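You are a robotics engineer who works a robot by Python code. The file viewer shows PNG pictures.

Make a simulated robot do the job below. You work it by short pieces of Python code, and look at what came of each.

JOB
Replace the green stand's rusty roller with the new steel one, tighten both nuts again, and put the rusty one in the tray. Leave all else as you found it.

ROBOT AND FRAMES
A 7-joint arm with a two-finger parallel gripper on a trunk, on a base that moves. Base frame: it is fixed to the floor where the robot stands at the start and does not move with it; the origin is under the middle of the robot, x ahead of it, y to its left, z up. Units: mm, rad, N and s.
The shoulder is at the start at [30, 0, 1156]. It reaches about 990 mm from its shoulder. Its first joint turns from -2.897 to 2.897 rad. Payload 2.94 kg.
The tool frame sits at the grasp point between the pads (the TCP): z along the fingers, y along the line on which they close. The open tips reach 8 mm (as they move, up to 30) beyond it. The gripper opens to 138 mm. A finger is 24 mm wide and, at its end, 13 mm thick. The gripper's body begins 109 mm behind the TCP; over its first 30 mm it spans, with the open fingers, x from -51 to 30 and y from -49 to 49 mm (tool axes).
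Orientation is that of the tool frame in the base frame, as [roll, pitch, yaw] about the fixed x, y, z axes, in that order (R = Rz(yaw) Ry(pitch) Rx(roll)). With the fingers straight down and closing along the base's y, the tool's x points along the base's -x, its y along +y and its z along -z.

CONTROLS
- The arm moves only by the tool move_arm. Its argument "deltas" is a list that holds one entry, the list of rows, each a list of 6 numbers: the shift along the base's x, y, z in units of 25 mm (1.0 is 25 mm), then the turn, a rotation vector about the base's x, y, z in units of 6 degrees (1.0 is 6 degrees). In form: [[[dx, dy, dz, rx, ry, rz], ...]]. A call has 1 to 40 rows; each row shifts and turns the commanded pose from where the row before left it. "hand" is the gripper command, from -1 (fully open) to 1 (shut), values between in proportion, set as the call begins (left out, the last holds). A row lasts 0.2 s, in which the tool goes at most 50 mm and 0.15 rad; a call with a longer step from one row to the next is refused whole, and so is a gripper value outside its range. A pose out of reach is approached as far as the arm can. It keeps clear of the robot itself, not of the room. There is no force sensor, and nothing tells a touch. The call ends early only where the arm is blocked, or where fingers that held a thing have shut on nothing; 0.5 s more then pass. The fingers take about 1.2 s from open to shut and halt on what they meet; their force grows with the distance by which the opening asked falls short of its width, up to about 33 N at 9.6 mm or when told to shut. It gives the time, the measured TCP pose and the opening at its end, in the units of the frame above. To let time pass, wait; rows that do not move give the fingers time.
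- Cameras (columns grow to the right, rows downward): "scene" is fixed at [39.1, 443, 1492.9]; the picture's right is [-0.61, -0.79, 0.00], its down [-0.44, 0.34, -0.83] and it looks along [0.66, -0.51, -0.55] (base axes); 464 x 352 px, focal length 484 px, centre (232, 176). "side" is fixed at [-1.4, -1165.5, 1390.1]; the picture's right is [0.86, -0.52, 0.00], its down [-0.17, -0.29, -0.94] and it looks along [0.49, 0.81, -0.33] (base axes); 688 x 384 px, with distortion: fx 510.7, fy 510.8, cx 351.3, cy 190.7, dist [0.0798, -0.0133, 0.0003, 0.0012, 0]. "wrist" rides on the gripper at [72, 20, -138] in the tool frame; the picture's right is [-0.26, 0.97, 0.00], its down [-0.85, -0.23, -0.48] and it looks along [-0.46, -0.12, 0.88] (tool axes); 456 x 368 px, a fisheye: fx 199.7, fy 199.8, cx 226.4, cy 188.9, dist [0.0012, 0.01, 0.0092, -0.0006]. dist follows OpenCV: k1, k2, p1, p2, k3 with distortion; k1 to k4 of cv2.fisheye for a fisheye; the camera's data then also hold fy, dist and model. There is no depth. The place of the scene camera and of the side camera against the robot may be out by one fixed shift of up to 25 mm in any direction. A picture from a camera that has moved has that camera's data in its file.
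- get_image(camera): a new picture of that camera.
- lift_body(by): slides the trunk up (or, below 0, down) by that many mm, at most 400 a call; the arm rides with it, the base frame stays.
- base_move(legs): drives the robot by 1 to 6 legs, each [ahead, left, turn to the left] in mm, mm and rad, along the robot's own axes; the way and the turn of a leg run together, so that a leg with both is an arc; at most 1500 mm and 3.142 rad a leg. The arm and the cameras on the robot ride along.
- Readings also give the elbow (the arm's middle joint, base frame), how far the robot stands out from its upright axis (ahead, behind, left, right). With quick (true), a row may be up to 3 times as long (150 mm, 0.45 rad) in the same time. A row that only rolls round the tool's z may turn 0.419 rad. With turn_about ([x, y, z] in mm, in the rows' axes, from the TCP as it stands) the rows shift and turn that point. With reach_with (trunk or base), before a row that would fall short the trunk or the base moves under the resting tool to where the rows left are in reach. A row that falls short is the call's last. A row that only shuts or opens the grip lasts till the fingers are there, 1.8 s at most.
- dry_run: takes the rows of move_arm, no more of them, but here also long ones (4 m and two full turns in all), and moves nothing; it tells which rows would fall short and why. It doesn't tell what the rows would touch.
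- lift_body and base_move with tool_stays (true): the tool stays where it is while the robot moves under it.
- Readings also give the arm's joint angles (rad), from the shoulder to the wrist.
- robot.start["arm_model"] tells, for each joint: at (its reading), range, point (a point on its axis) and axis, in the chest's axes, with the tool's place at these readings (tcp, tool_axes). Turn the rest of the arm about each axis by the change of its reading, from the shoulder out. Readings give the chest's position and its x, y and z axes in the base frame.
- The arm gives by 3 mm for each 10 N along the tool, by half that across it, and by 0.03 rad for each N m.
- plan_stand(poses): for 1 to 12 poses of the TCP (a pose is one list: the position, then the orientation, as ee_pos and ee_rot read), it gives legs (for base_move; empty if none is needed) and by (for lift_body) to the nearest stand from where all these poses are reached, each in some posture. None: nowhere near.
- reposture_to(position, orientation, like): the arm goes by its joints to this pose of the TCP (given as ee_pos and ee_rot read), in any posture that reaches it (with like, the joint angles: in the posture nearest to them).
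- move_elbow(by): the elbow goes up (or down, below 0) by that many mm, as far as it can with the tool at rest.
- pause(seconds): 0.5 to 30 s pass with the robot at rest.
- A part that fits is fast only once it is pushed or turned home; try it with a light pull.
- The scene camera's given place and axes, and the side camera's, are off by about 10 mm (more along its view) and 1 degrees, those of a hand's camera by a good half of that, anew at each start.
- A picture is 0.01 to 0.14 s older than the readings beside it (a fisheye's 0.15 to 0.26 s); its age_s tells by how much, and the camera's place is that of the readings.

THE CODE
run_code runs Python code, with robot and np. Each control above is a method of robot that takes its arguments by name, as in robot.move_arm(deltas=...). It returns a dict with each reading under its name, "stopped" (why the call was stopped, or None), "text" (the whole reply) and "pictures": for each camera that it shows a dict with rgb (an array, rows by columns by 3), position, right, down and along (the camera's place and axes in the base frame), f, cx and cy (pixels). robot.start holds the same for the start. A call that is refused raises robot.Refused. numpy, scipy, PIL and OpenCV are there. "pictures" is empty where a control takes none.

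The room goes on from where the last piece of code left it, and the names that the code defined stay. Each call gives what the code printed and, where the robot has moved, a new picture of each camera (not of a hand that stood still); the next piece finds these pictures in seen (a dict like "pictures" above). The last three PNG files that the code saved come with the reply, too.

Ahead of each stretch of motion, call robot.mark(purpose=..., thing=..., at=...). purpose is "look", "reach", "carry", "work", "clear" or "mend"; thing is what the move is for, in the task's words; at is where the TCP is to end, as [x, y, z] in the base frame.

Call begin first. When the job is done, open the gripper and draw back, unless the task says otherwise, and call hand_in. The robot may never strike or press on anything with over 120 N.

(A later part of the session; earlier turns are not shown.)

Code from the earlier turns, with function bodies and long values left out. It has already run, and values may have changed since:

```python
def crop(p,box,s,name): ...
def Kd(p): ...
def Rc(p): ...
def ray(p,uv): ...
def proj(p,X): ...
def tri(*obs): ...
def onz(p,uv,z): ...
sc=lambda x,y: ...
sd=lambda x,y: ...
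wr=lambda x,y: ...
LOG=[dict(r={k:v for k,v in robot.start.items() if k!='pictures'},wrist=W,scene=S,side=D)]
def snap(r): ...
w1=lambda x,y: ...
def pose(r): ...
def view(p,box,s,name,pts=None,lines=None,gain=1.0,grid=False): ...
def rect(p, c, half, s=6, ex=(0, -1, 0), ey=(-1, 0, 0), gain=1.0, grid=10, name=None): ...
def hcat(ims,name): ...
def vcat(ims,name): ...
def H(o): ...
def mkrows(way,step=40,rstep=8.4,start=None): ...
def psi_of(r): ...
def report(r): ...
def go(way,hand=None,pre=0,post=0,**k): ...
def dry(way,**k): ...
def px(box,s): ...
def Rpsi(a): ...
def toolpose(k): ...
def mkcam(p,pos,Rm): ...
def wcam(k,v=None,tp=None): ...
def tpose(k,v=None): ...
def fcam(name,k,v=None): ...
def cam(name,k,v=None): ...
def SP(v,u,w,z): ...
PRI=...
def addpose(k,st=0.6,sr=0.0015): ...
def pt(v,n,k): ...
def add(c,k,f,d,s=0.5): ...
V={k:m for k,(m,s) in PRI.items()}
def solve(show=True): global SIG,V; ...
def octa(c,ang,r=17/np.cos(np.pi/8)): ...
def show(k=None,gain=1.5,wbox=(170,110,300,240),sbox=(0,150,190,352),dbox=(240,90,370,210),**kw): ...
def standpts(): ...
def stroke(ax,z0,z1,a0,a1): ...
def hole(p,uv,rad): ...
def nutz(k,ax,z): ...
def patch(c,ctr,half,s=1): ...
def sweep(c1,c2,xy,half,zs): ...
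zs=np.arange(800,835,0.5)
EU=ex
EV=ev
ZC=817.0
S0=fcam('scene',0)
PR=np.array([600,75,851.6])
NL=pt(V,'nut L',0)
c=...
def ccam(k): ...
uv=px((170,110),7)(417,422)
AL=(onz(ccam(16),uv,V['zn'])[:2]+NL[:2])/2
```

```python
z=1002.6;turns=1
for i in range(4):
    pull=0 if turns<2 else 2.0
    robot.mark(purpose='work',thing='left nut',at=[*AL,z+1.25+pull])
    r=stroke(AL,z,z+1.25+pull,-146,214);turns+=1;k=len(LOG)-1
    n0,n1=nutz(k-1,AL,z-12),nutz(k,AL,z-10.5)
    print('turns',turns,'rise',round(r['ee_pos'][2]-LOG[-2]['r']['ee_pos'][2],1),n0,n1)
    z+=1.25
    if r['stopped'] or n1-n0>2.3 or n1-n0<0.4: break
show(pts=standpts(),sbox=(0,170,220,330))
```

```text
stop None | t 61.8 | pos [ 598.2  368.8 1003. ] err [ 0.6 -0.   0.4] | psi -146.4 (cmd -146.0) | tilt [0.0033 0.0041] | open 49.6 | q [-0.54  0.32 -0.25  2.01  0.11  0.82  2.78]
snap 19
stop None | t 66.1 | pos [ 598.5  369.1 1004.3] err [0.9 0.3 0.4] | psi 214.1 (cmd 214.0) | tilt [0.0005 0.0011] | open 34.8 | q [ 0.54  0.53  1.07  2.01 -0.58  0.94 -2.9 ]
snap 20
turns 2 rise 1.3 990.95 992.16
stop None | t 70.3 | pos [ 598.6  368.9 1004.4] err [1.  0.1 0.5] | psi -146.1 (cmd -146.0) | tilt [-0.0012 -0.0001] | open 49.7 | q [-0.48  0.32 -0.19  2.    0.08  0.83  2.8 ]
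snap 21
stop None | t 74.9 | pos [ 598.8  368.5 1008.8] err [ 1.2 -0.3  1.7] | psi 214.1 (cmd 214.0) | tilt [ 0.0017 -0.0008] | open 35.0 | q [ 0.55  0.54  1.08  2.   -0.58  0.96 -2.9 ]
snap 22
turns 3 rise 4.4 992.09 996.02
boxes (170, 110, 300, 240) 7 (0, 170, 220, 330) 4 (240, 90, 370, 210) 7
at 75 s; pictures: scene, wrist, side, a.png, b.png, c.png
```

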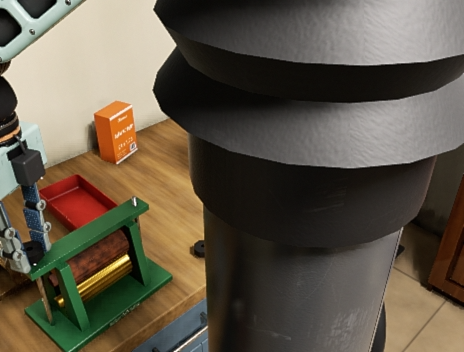

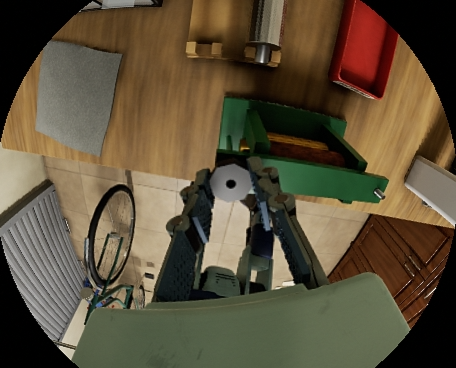

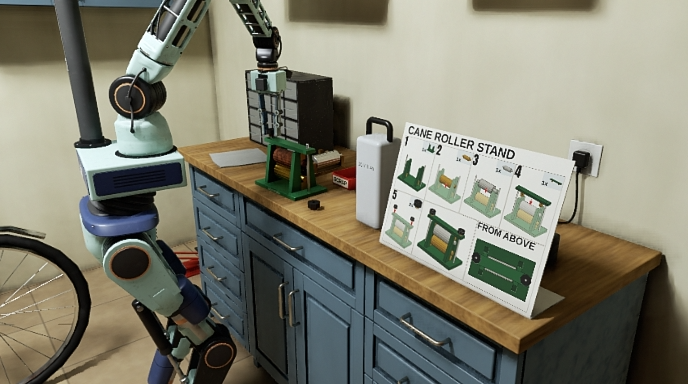

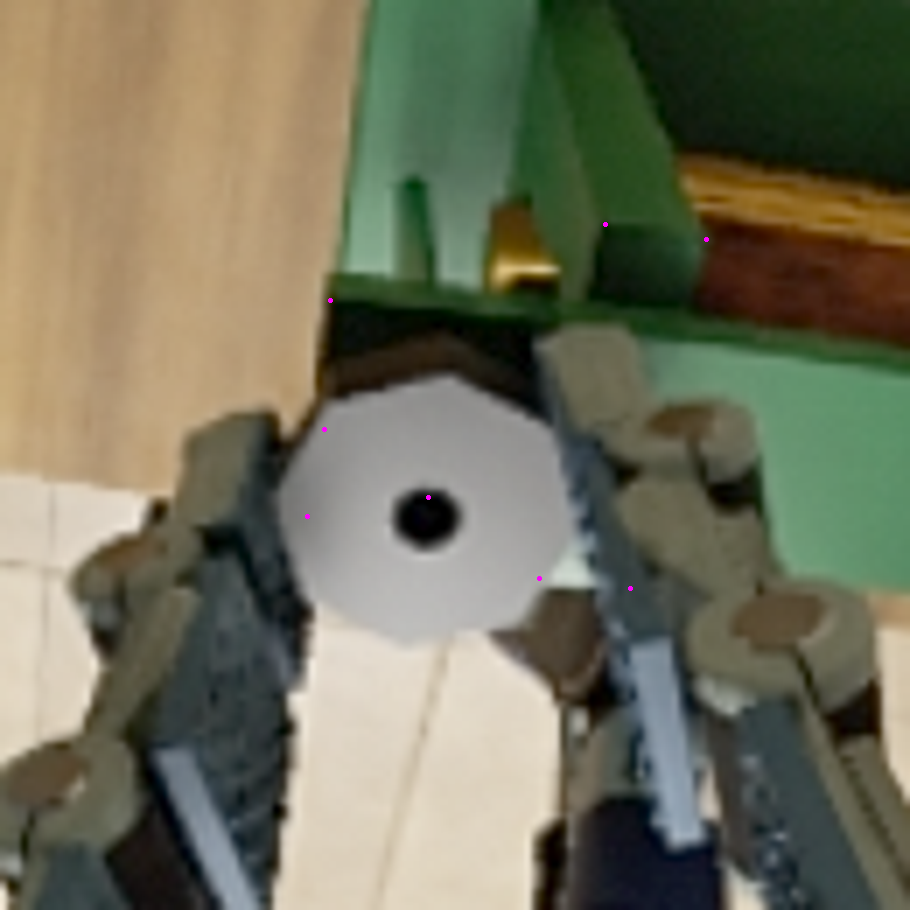

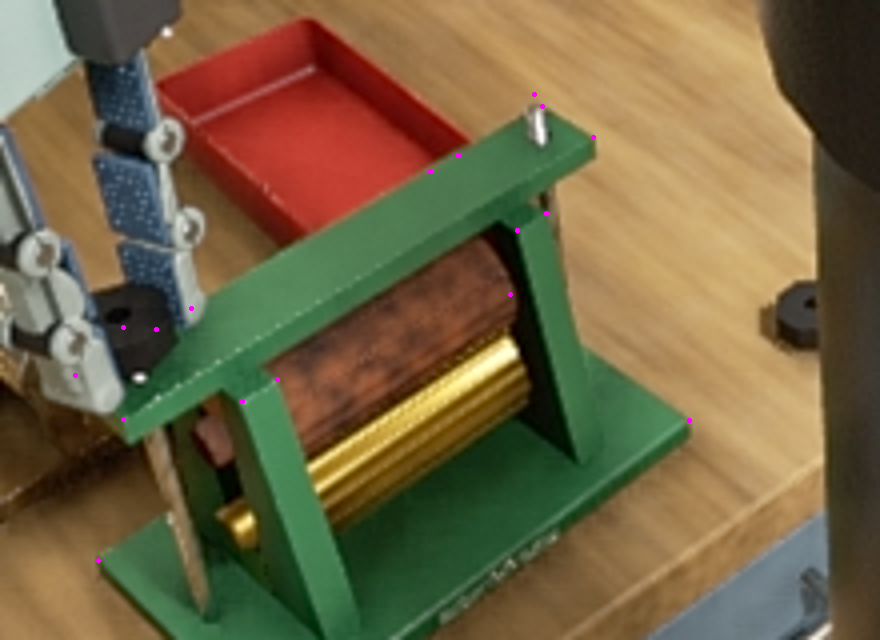

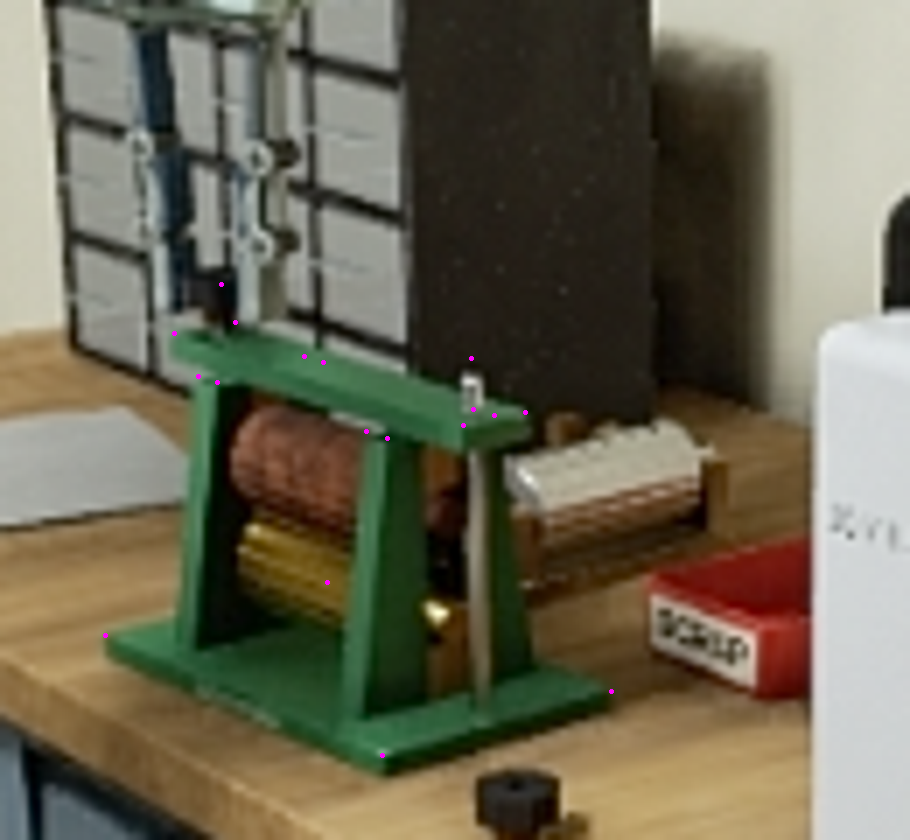

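```python
PL=np.array([578,478,851.4])
robot.mark(purpose='carry',thing='left nut',at=list(PL))
r=go([([*AL,1015],214,8),([*AL,1040],210,14)])
if not r['stopped'] and abs(r['ee_pos'][2]-1040)<2.5 and r['opening']>30:
    r=go([([582,460,1035],198),([578,478,1000],192),([578,478,880],192),([578,478,860],192,12),(PL,192,5)],post=1)
show(wbox=(0,90,300,330),pts=standpts(),dbox=(215,100,345,210))
```

```text
stop None | t 76.0 | pos [ 597.5  367.6 1040.6] err [-0.1 -1.2  0.6] | psi 209.9 (cmd 210.0) | tilt [0.0014 0.0015] | open 35.0 | q [ 0.63  0.51  1.19  1.96 -0.56  1.04 -2.85]
snap 23
stop None | t 78.6 | pos [578.5 479.4 851.3] err [ 0.5  1.4 -0.1] | psi 191.9 (cmd 192.0) | tilt [ 0.0013 -0.0014] | open 35.0 | q [ 0.    0.84  0.72  1.95 -0.87  0.7  -2.08]
snap 24
boxes (0, 90, 300, 330) 3 (0, 150, 190, 352) 4 (215, 100, 345, 210) 7
at 79 s; pictures: scene, wrist, side, a.png, b.png, c.png
```

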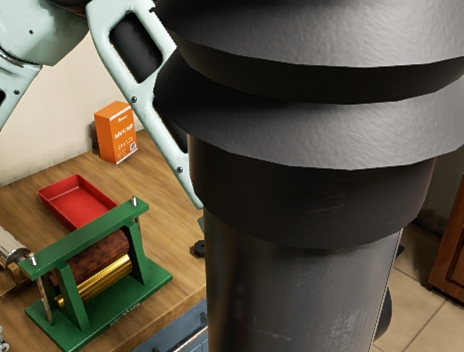

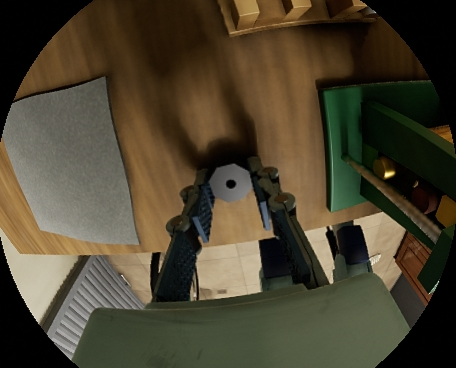

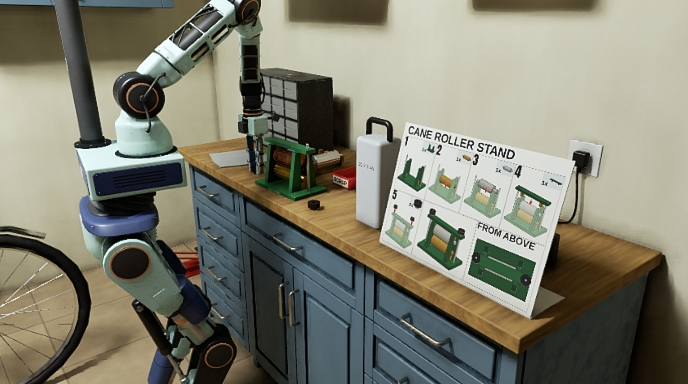

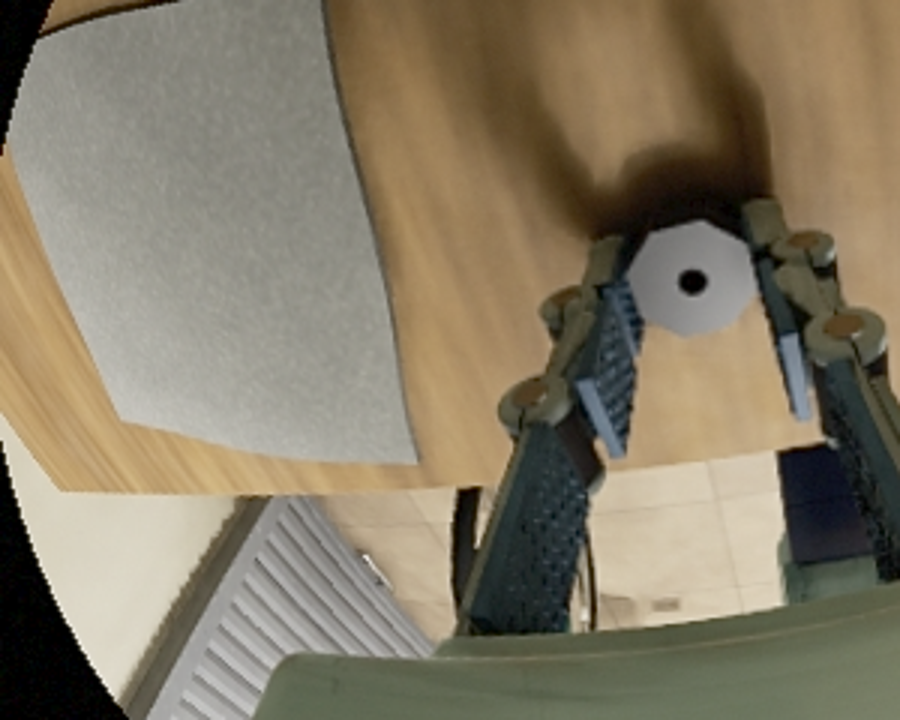

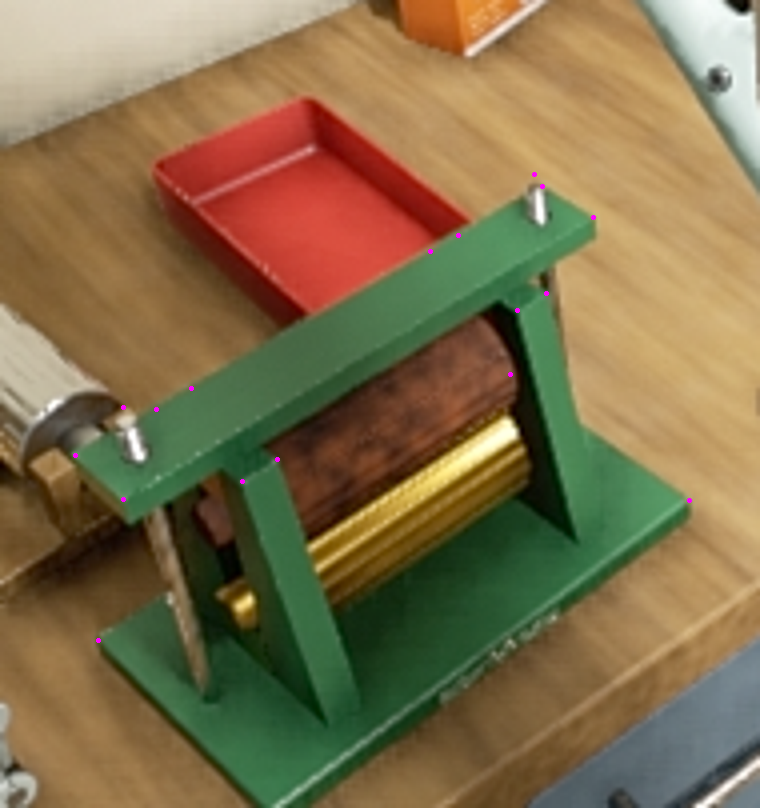

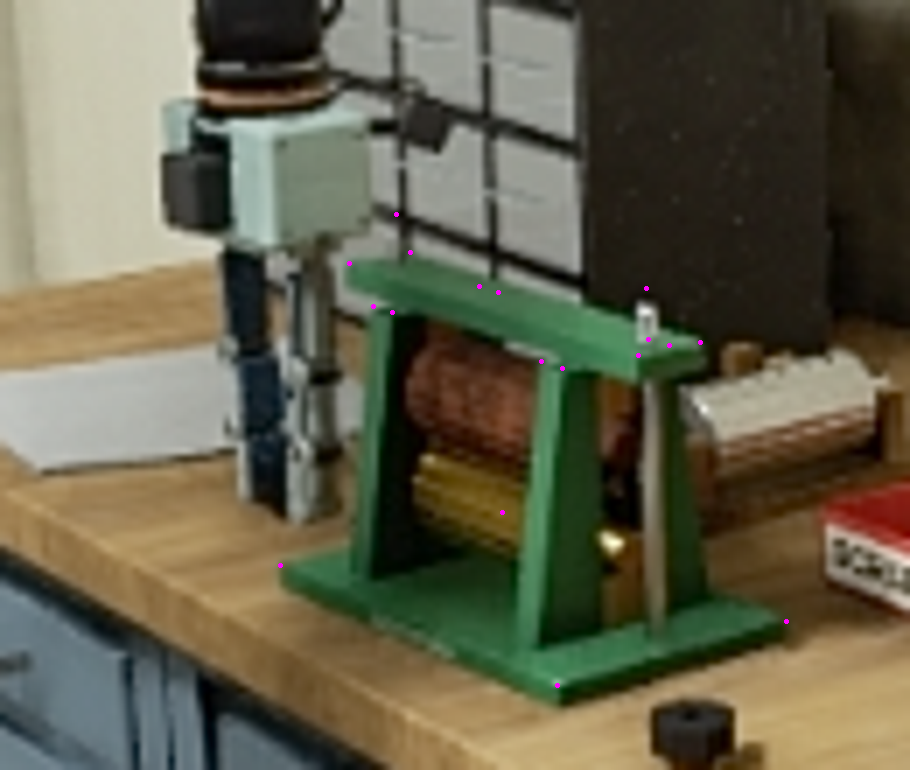

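```python
robot.mark(purpose='clear',thing='left nut',at=[578,478,890])
r=go([(PL,192)],hand=H(54),post=1)
print(hole(LOG[24]['wrist'],(230.5,183.5),(8,8)),hole(LOG[25]['wrist'],(230.5,183.5),(8,8)))
AX=np.array([636.8,185.1])
BC=(AX+AL)/2;TH=np.degrees(np.arctan2(*(AL-AX)[::-1]));print(BC,TH)
robot.mark(purpose='reach',thing='top bar',at=[*BC,976])
r=go([([578,478,885],192,18),([580,472,1000],167),([590,420,1045],150),([612,300,1040],112),([*BC,1020],TH),([*BC,1003],TH,12)],post=1)
show(wbox=(130,0,340,300),pts=standpts())
```

```text
stop None | t 79.3 | pos [578.5 479.5 851.3] err [ 0.5  1.5 -0.1] | psi 191.9 (cmd 192.0) | tilt [ 0.0033 -0.0009] | open 53.4 | q [ 0.    0.84  0.72  1.95 -0.87  0.7  -2.08]
snap 25
[230.38658119 183.54668702] [230.55489456 183.57205536]
[617.19869997 276.95651412] 102.04570349532275
stop None | t 83.1 | pos [ 617.   276.4 1003.8] err [-0.2 -0.6  0.8] | psi 102.2 (cmd 102.0) | tilt [-0.0035 -0.0008] | open 53.4 | q [ 0.43  0.37  0.62  2.   -0.29  0.85 -1.43]
snap 26
boxes (130, 0, 340, 300) 3 (0, 150, 190, 352) 4 (240, 90, 370, 210) 7
at 83 s; pictures: scene, wrist, side, a.png, b.png, c.png
```

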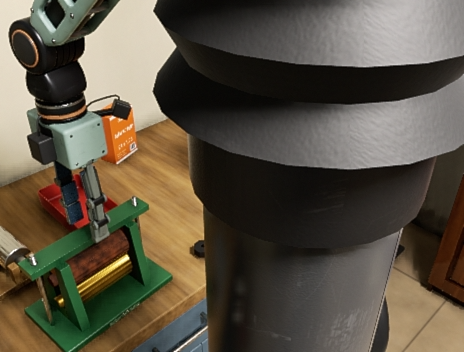

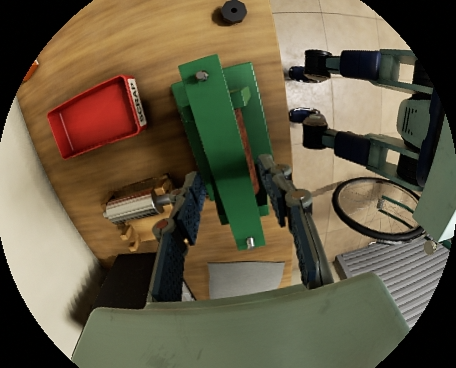

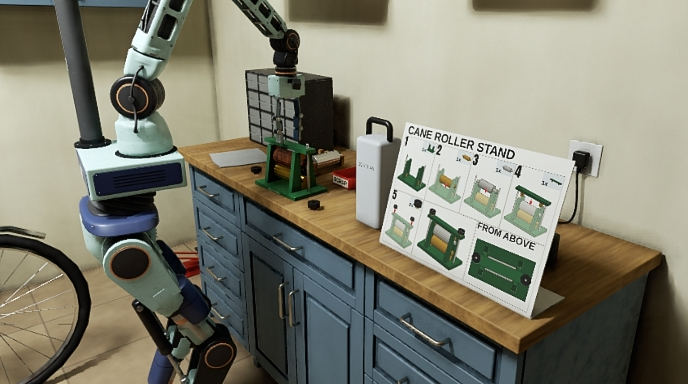

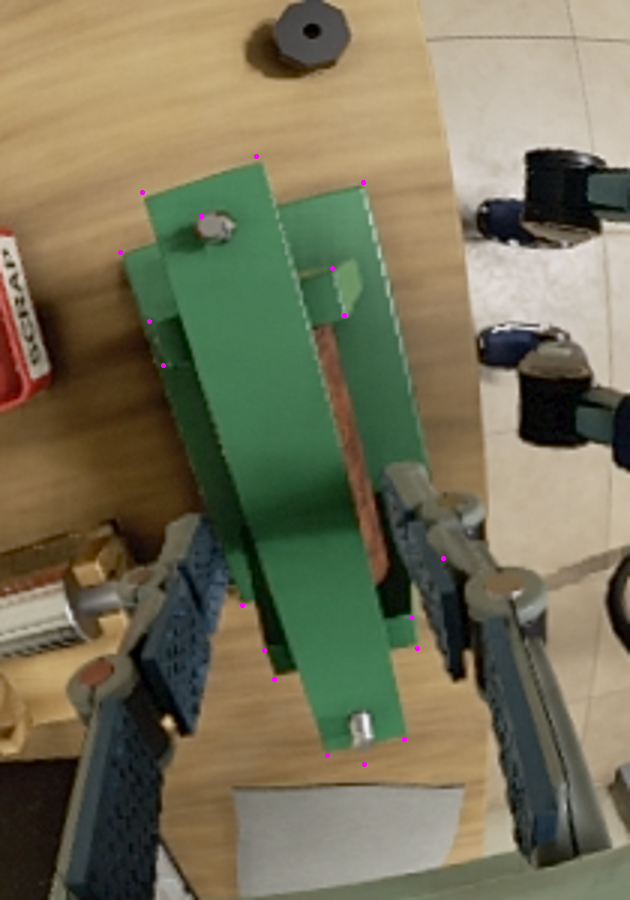

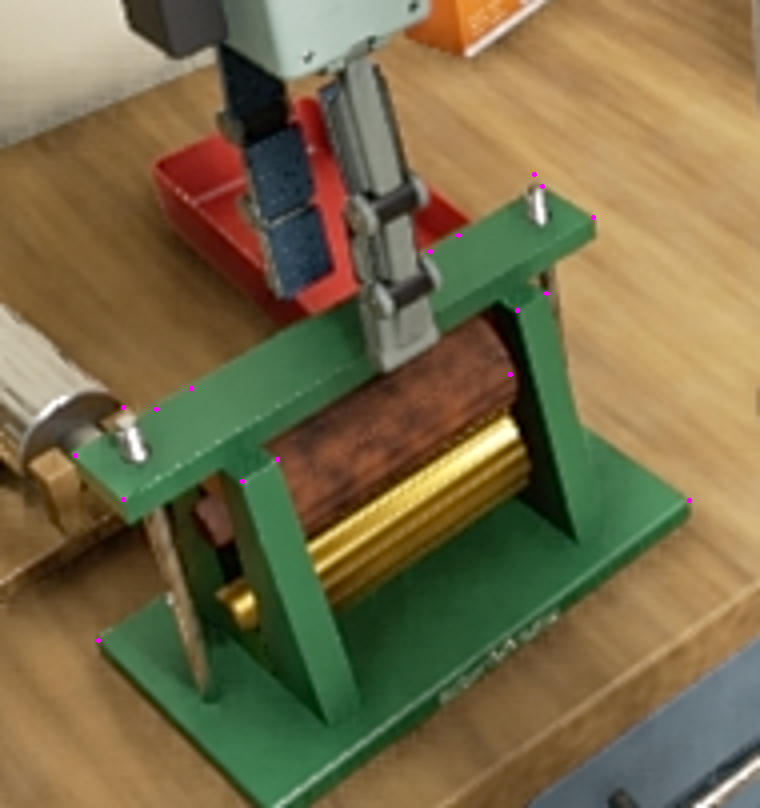

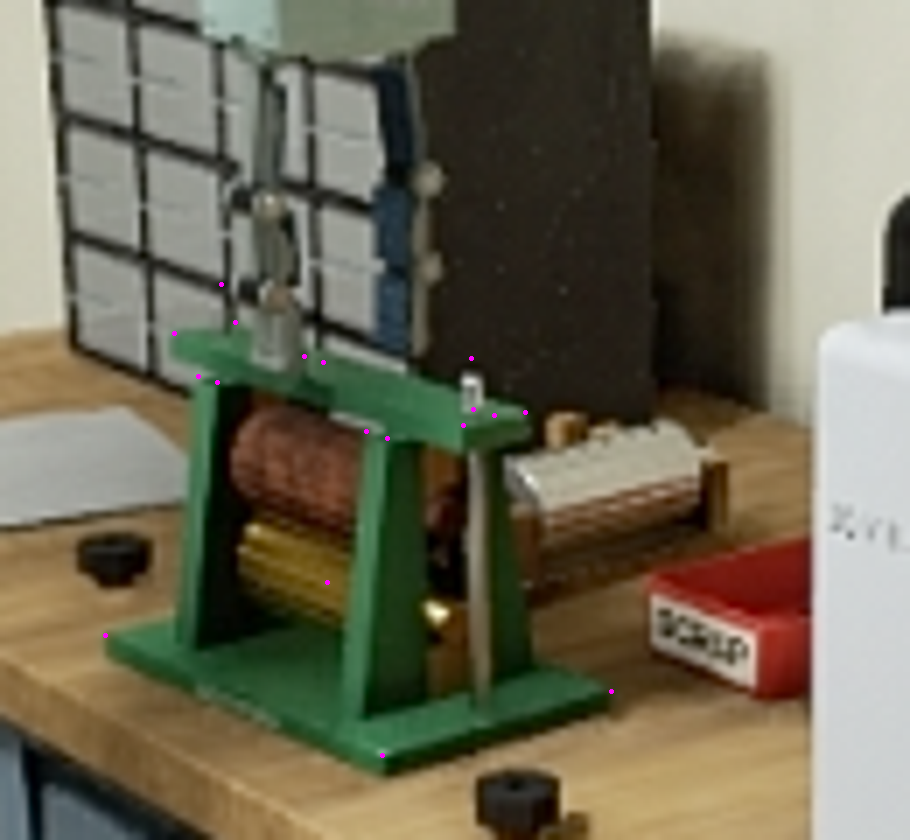

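```python
c=wcam(26)
view(c,(165,45,265,120),12,'a.png',gain=1.6)
view(c,(200,195,280,260),14,'b.png',gain=1.6)
hcat([view(fcam('scene',26),(12,245,52,285),14,None,gain=1.3),view(fcam('scene',26),(115,187,155,227),14,None,gain=1.3)],'c.png')
```

```text
at 83 s; pictures: a.png, b.png, c.png
```

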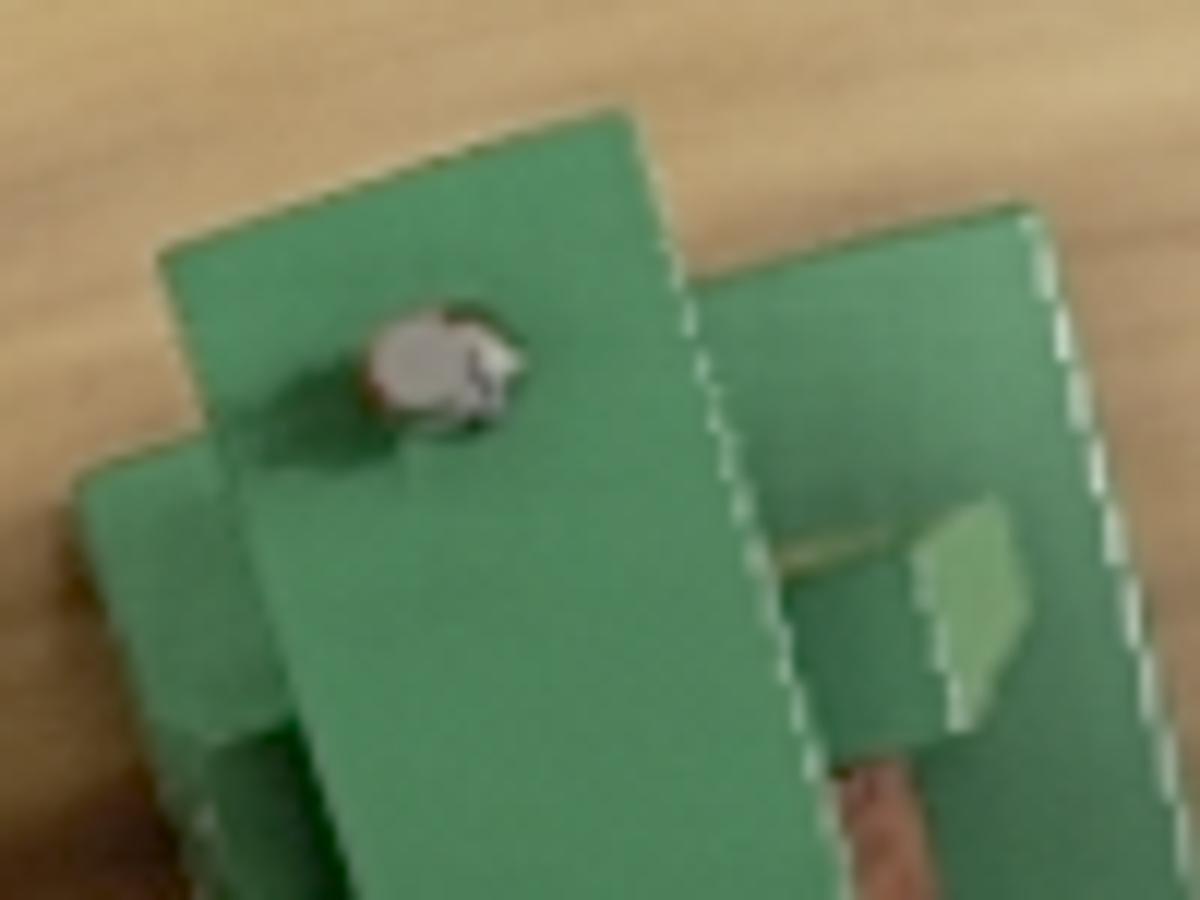

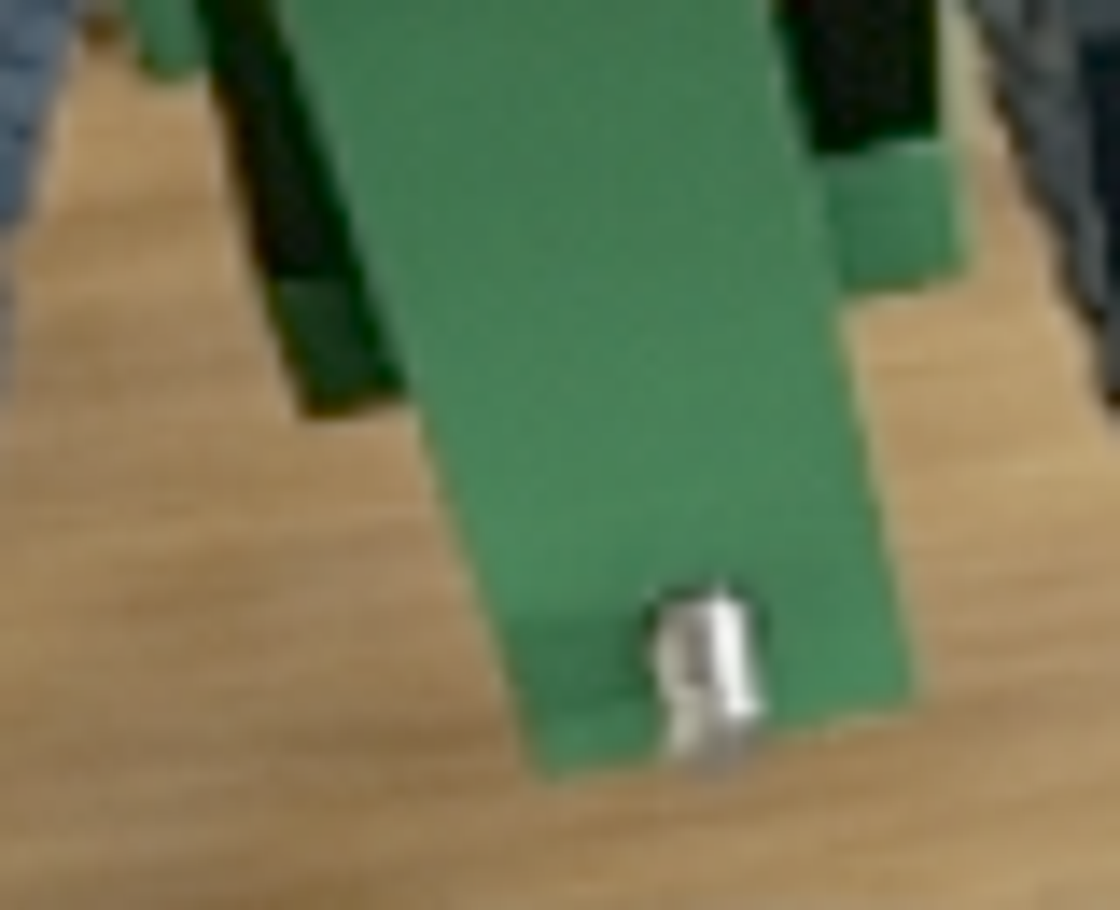

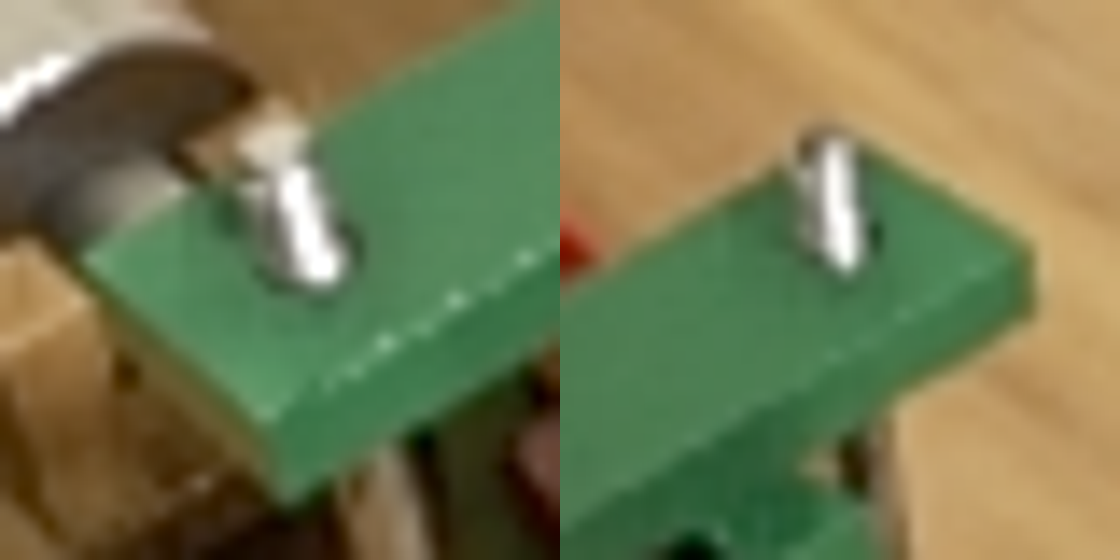

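```python
addpose(26,0.6,0.002);PRI['zr']=(984,5);addpose(14,0.6,0.002);addpose(16,0.6,0.002)
add('wrist',26,px((165,45),12),{'bar BR':(156,260),'bar FR':(630,103),'rod R':(420,362),'base BR':(72,480),'base FR':(1030,203),'co FR':(915,545),'ci FR':(962,735),'co BR':(195,750)})
add('wrist',26,px((200,195),14),{'bar BL':(535,780),'bar FL':(922,700),'rod L':(717,742),'co FL':(968,272),'ci FL':(945,140),'co BL':(303,420),'ci BL':(265,285),'base BL':(148,82)})
add('scene',26,px((12,245),14),{'rod L':(274,143),'bar BL':(82,262),'bar FL':(270,425)})
add('scene',26,px((115,187),14),{'rod R':(266,140),'bar FR':(472,252)})
add('wrist',14,px((300,110),5),{'base FR':(98,216),'base BR':(102,695),'co FR':(698,798)})
add('wrist',16,px((170,110),7),{'nut L':(417,422),'co BL':(572,178),'ci BL':(667,187),'bar BL':(328,250)})
solve()
print(pt(V,'rod R',0),pt(V,'rod L',0),tpose(26)[0],{k:round(V[k],4) for k in V if k[:3]=='p26'})
t,R=tpose(26)
print('rods in tool',R.T@(pt(V,'rod R',0)-t),R.T@(pt(V,'rod L',0)-t))
```

```text
cx 617.3±0.3, cy 277.1±0.3, th 12.23±0.1, a 94.05±0.2, zn 989.2±0.8, bl 109.2±0.3, bw 17.43±0.2, zb 966.4±0.9, ci 56.83±0.2, co 71.96±0.2, cw 29.27±0.1, zc 954.4±0.8, Bl 108.6±0.3, Bw 63.7±0.3, zB 829.2±1, pw 11.24±0.2, e138 7.964±0.5, e57 29.14±1, w0 4.409±0.4, scene0 -23.97±3, side0 4.541±1e+01, w1 -2.991±0.4, scene1 3.69±4, side1 -1.047±7, w2 -1.212±0.7, scene2 -24.33±4, side2 -34.78±1e+01, w3 0.009773±0.002, scene3 0.007709±0.005, side3 -0.00248±0.007, w4 -0.0002708±0.002, scene4 0.01102±0.004, side4 0.01516±0.007, w5 0.003572±0.002, scene5 0.01281±0.004, side5 0.01224±0.005, zr 982±0.9
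rms 0.7181923110816637
('wrist', 1, 'bar FL') [-0.5 -1. ]
('scene', 0, 'co FL') [0.4 1.1]
('wrist', 2, ('tip', -1, -28.7, 'e57')) [0.4 1.4]
('wrist', 26, 'rod L') [-0.1  0.6]
[637.18500564 185.19232202 981.95798785] [597.34390828 369.03232527 981.95798785] [ 617.48585153  275.95551312 1006.59626327] {'p26_0': np.float64(0.3877), 'p26_1': np.float64(-0.5767), 'p26_2': np.float64(3.1602), 'p26_3': np.float64(0.0012), 'p26_4': np.float64(0.0007), 'p26_5': np.float64(-0.0007)}
rods in tool [92.90959589 -0.37794702 24.50963676] [-95.19682612   0.22710815  24.76990455]
at 83 s; pictures: none, as the robot has not moved
```

```python
PRI['p26_2']=(2.5,3);PRI['p14_2']=(1,2);PRI['p16_2']=(3,4);PRI['p16_5']=(0.02,0.04)
solve()
print(pt(V,'rod R',0),pt(V,'rod L',0),[round(V[k],4) for k in('p26_2','p14_2','p16_2','p16_5')])
t,R=tpose(26)
print('rods in tool',R.T@(pt(V,'rod R',0)-t),R.T@(pt(V,'rod L',0)-t))
BC=BC+0.6*EU[:2]
robot.mark(purpose='reach',thing='top bar',at=[*BC,976])
r=go([([*BC,976],TH,10)],post=3)
r=go([([*BC,976],TH)],hand=1,post=1)
k=len(LOG)-1
view(wcam(k),(140,20,320,290),4,'a.png',gain=1.5,pts=standpts()[:-2]+[pt(V,'rod R',0),pt(V,'rod L',0)])
hcat([view(wcam(j),(160,30,240,100),7,None,gain=1.5) for j in (k-1,k)],'b.png')
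hcat([view(wcam(j),(210,210,290,280),7,None,gain=1.5) for j in (k-1,k)],'c.png')
```

```text
cx 617.2±0.3, cy 277±0.3, th 12.25±0.1, a 93.91±0.3, zn 989.8±0.8, bl 109.1±0.3, bw 17.44±0.2, zb 967.2±0.9, ci 56.72±0.2, co 71.81±0.2, cw 29.22±0.1, zc 955.3±0.9, Bl 108.5±0.3, Bw 63.63±0.3, zB 830.1±1, pw 11.23±0.2, e138 7.972±0.5, e57 29.12±1, w0 4.296±0.4, scene0 -23.21±3, side0 5.584±1e+01, w1 -2.971±0.4, scene1 3.311±4, side1 0.6152±8, w2 -1.104±0.7, scene2 -24.48±4, side2 -34.5±1e+01, w3 0.009622±0.002, scene3 0.007488±0.005, side3 -0.002437±0.007, w4 -0.0001253±0.002, scene4 0.01119±0.004, side4 0.01534±0.007, w5 0.003885±0.002, scene5 0.01294±0.004, side5 0.01237±0.005, zr 982.8±0.9
rms 0.7015934364854217
('wrist', 1, 'bar FL') [-0.5 -1.1]
('scene', 0, 'co FL') [0.4 1. ]
('wrist', 2, ('tip', -1, -28.7, 'e57')) [0.3 1.4]
[637.15107635 185.26745185 982.7594792 ] [597.30772857 368.81857926 982.7594792 ] [np.float64(4.174), np.float64(1.7977), np.float64(0.8651), np.float64(-0.0033)]
rods in tool [92.78469779 -0.41653594 24.76028406] [-95.03973027   0.26145192  24.94274508]
stop None | t 84.3 | pos [618.3 276.9 975.7] err [ 1.2 -0.6 -0.3] | psi 102.2 (cmd 102.0) | tilt [-0.0016 -0.0003] | open 53.4 | q [ 0.4   0.42  0.6   2.02 -0.33  0.79 -1.39]
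snap 27
stop None | t 85.3 | pos [617.9 276.9 975.7] err [ 0.8 -0.6 -0.3] | psi 102.1 (cmd 102.0) | tilt [-0.0025 -0.0005] | open 35.6 | q [ 0.4   0.42  0.6   2.03 -0.33  0.79 -1.39]
snap 28
at 85 s; pictures: scene, wrist, side, a.png, b.png, c.png
```

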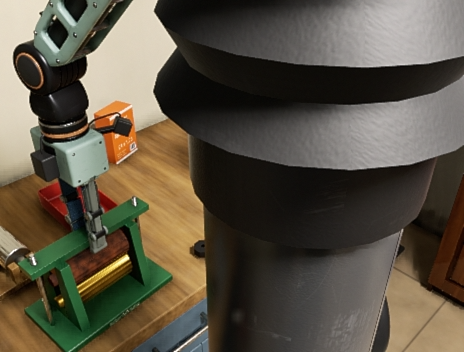

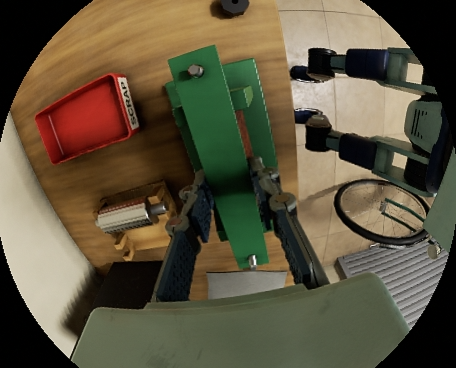

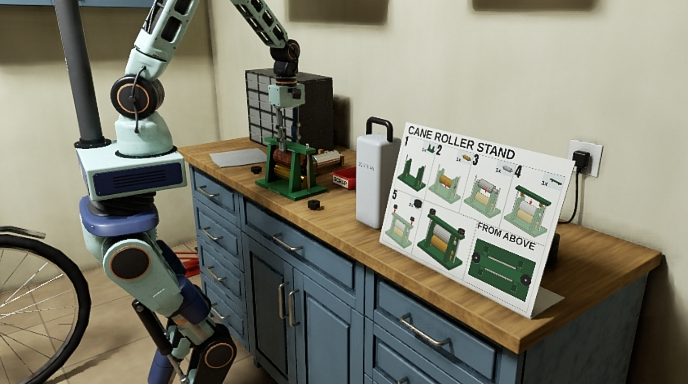

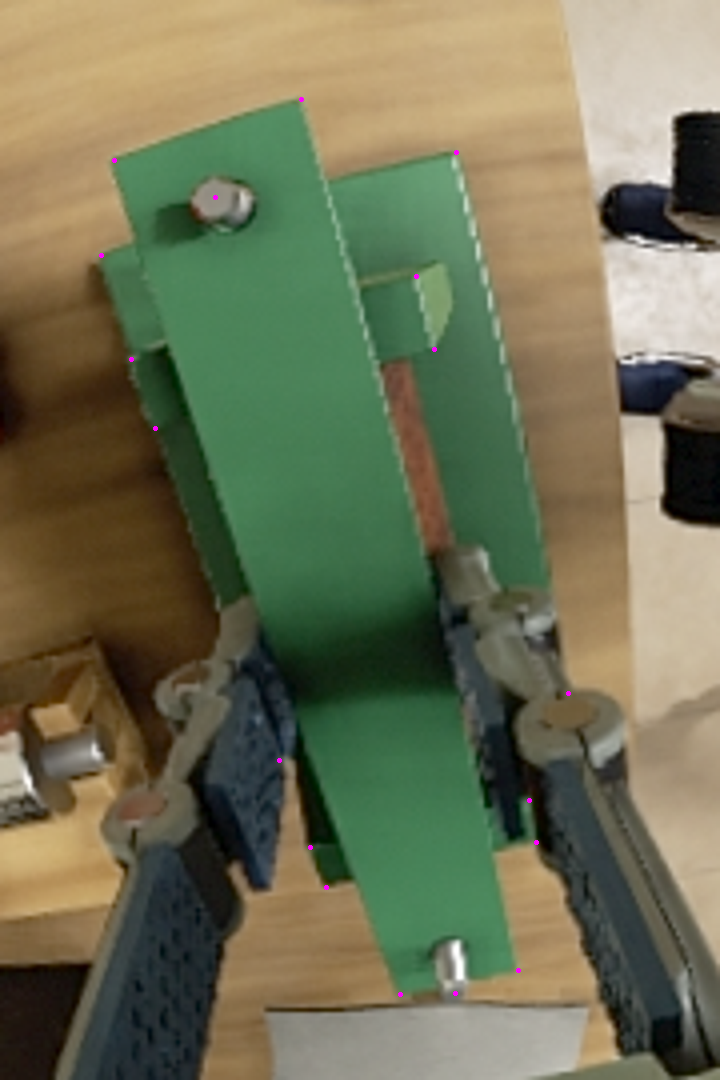

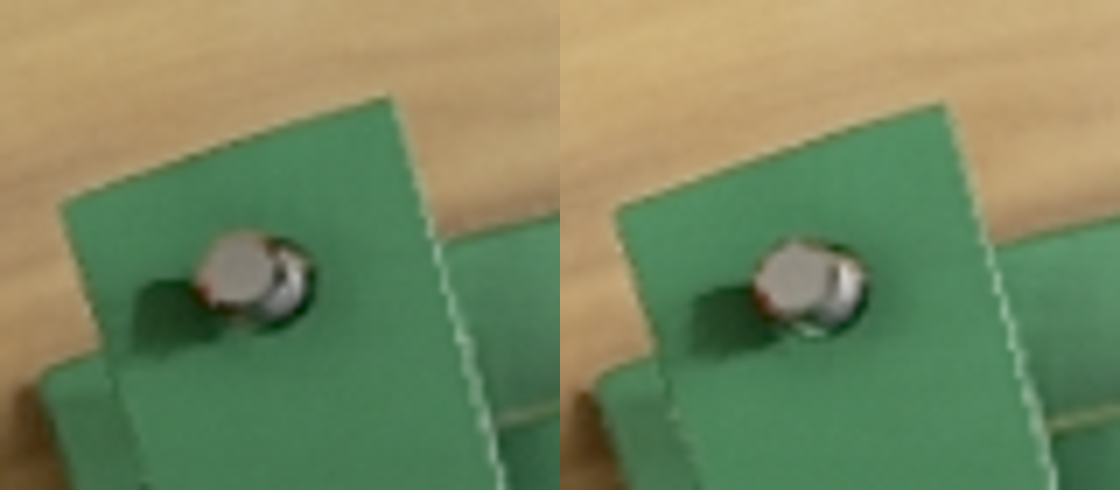

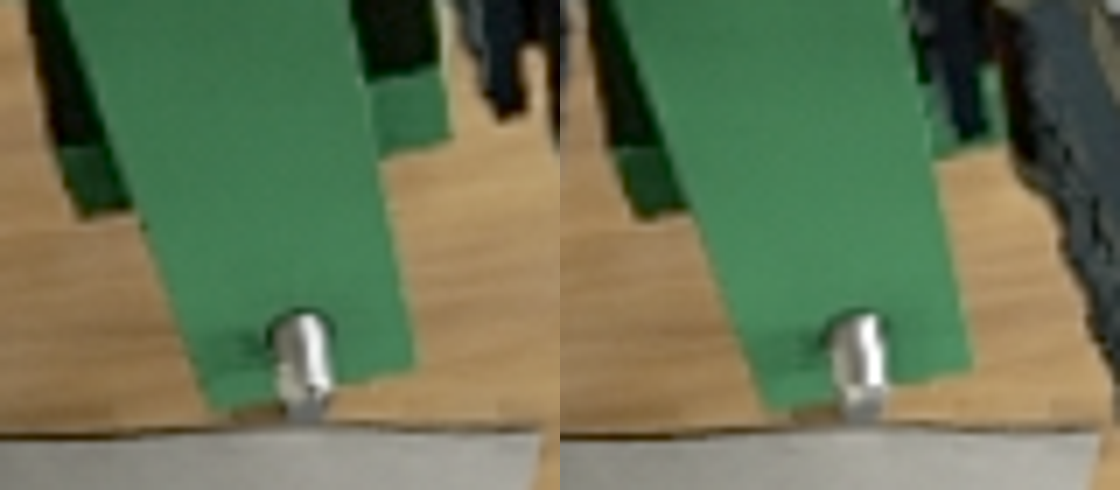

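```python
PB=np.array([770,72,866.0])
robot.mark(purpose='carry',thing='top bar',at=list(PB))
r=go([([*BC,982],TH,3),([*BC,1010],TH,7)],post=3)
k=len(LOG)-1
view(wcam(k),(140,20,320,290),4,'a.png',gain=1.5,pts=[pt(V,'rod R',0),pt(V,'rod L',0)])
view(fcam('scene',k),(0,150,190,352),5,'b.png',gain=1.3,pts=standpts())
view(fcam('side',k),(240,90,370,210),7,'c.png',gain=1.3)
```

```text
stop None | t 87.2 | pos [ 618.6  276.8 1009.8] err [ 1.5 -0.7 -0.2] | psi 102.1 (cmd 102.0) | tilt [-0.0016 -0.0003] | open 35.6 | q [ 0.43  0.36  0.63  2.   -0.27  0.87 -1.44]
snap 29
at 87 s; pictures: scene, wrist, side, a.png, b.png, c.png
```

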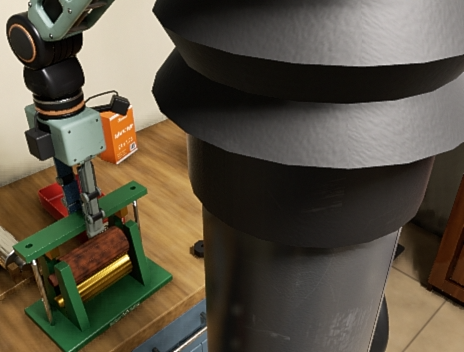

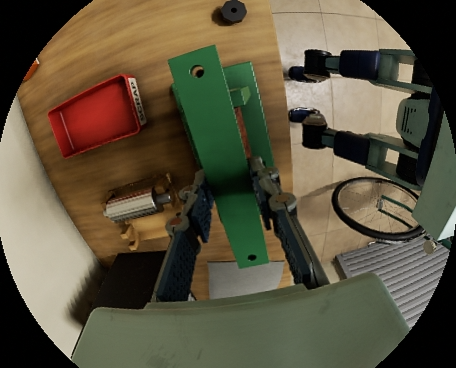

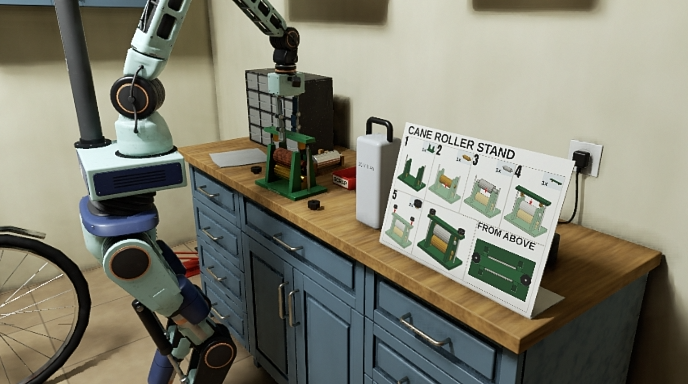

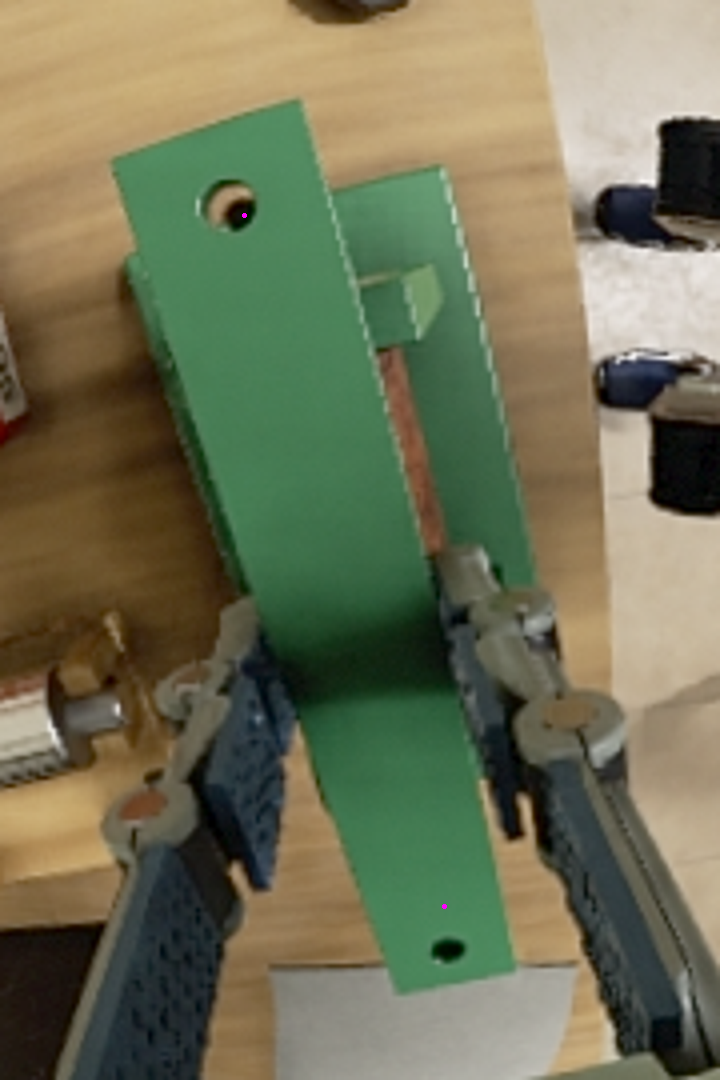

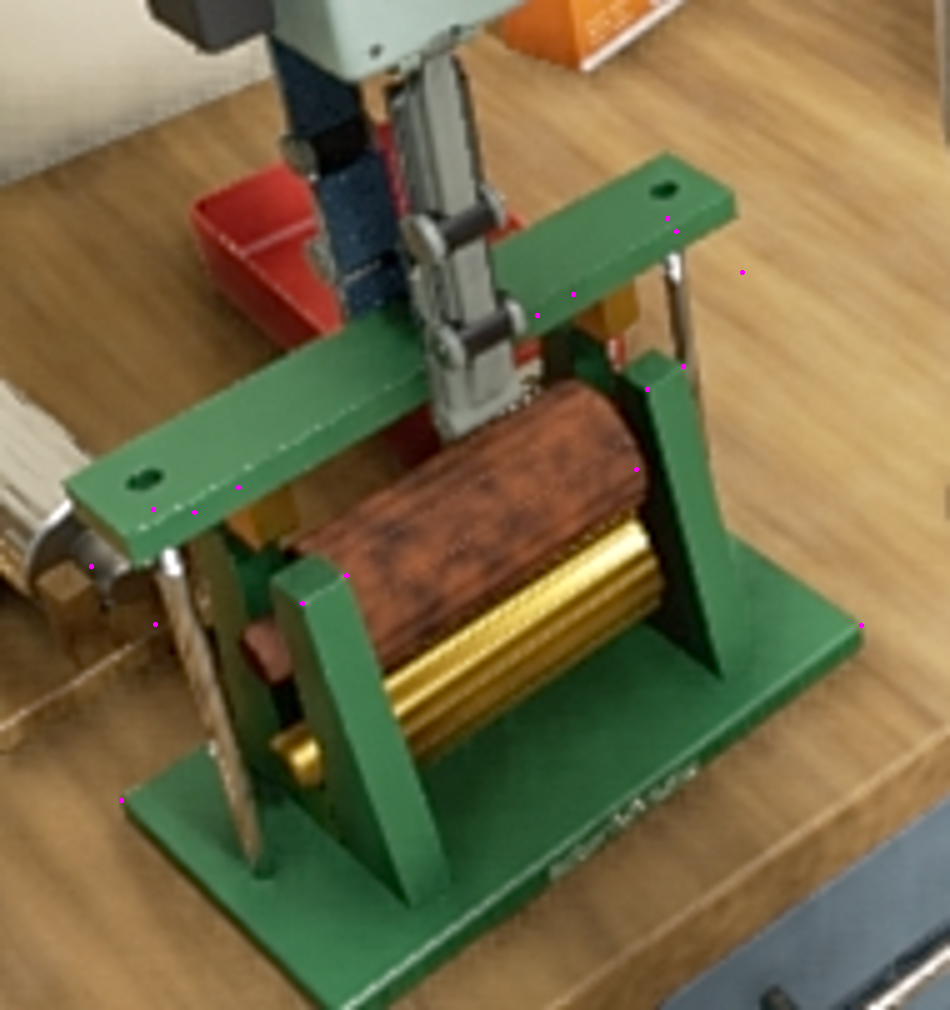

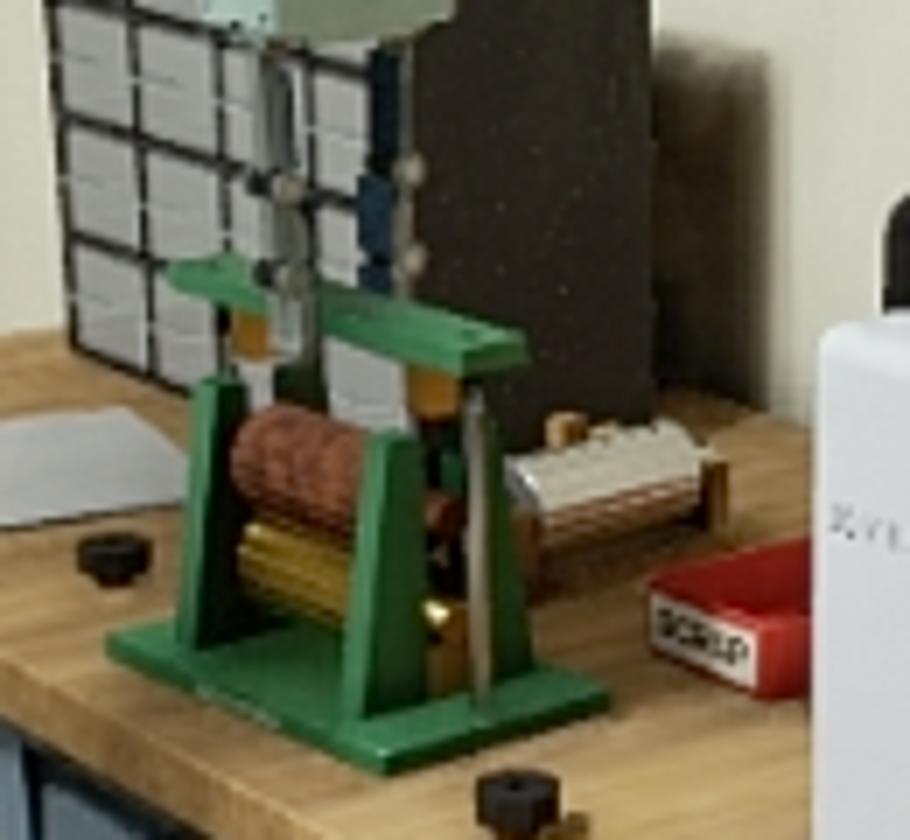

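```python
PB=np.array([770,72,865.8])
way=[([*BC,1050],TH,25),([640,250,1062],88),([755,90,1040],14),([770,72,1000],5),([770,72,885],5),([770,72,873],5,12),(PB,5,4)]
dry(way)
r=go(way,post=3)
k=len(LOG)-1
view(wcam(k),(120,0,400,300),3,'a.png',gain=1.3)
view(fcam('scene',k),(100,130,220,270),7,'b.png',gain=1.3)
view(fcam('side',k),(290,120,400,230),8,'c.png',gain=1.3)
```

```text
every row is in reach
stop None | t 92.1 | pos [770.4  72.6 866.9] err [0.4 0.6 1.1] | psi 4.8 (cmd 5.0) | tilt [-0.0006 -0.0047] | open 35.6 | q [ 0.38  0.94  0.16  1.35 -0.18  0.86 -0.25]
snap 30
at 92 s; pictures: scene, wrist, side, a.png, b.png, c.png
```

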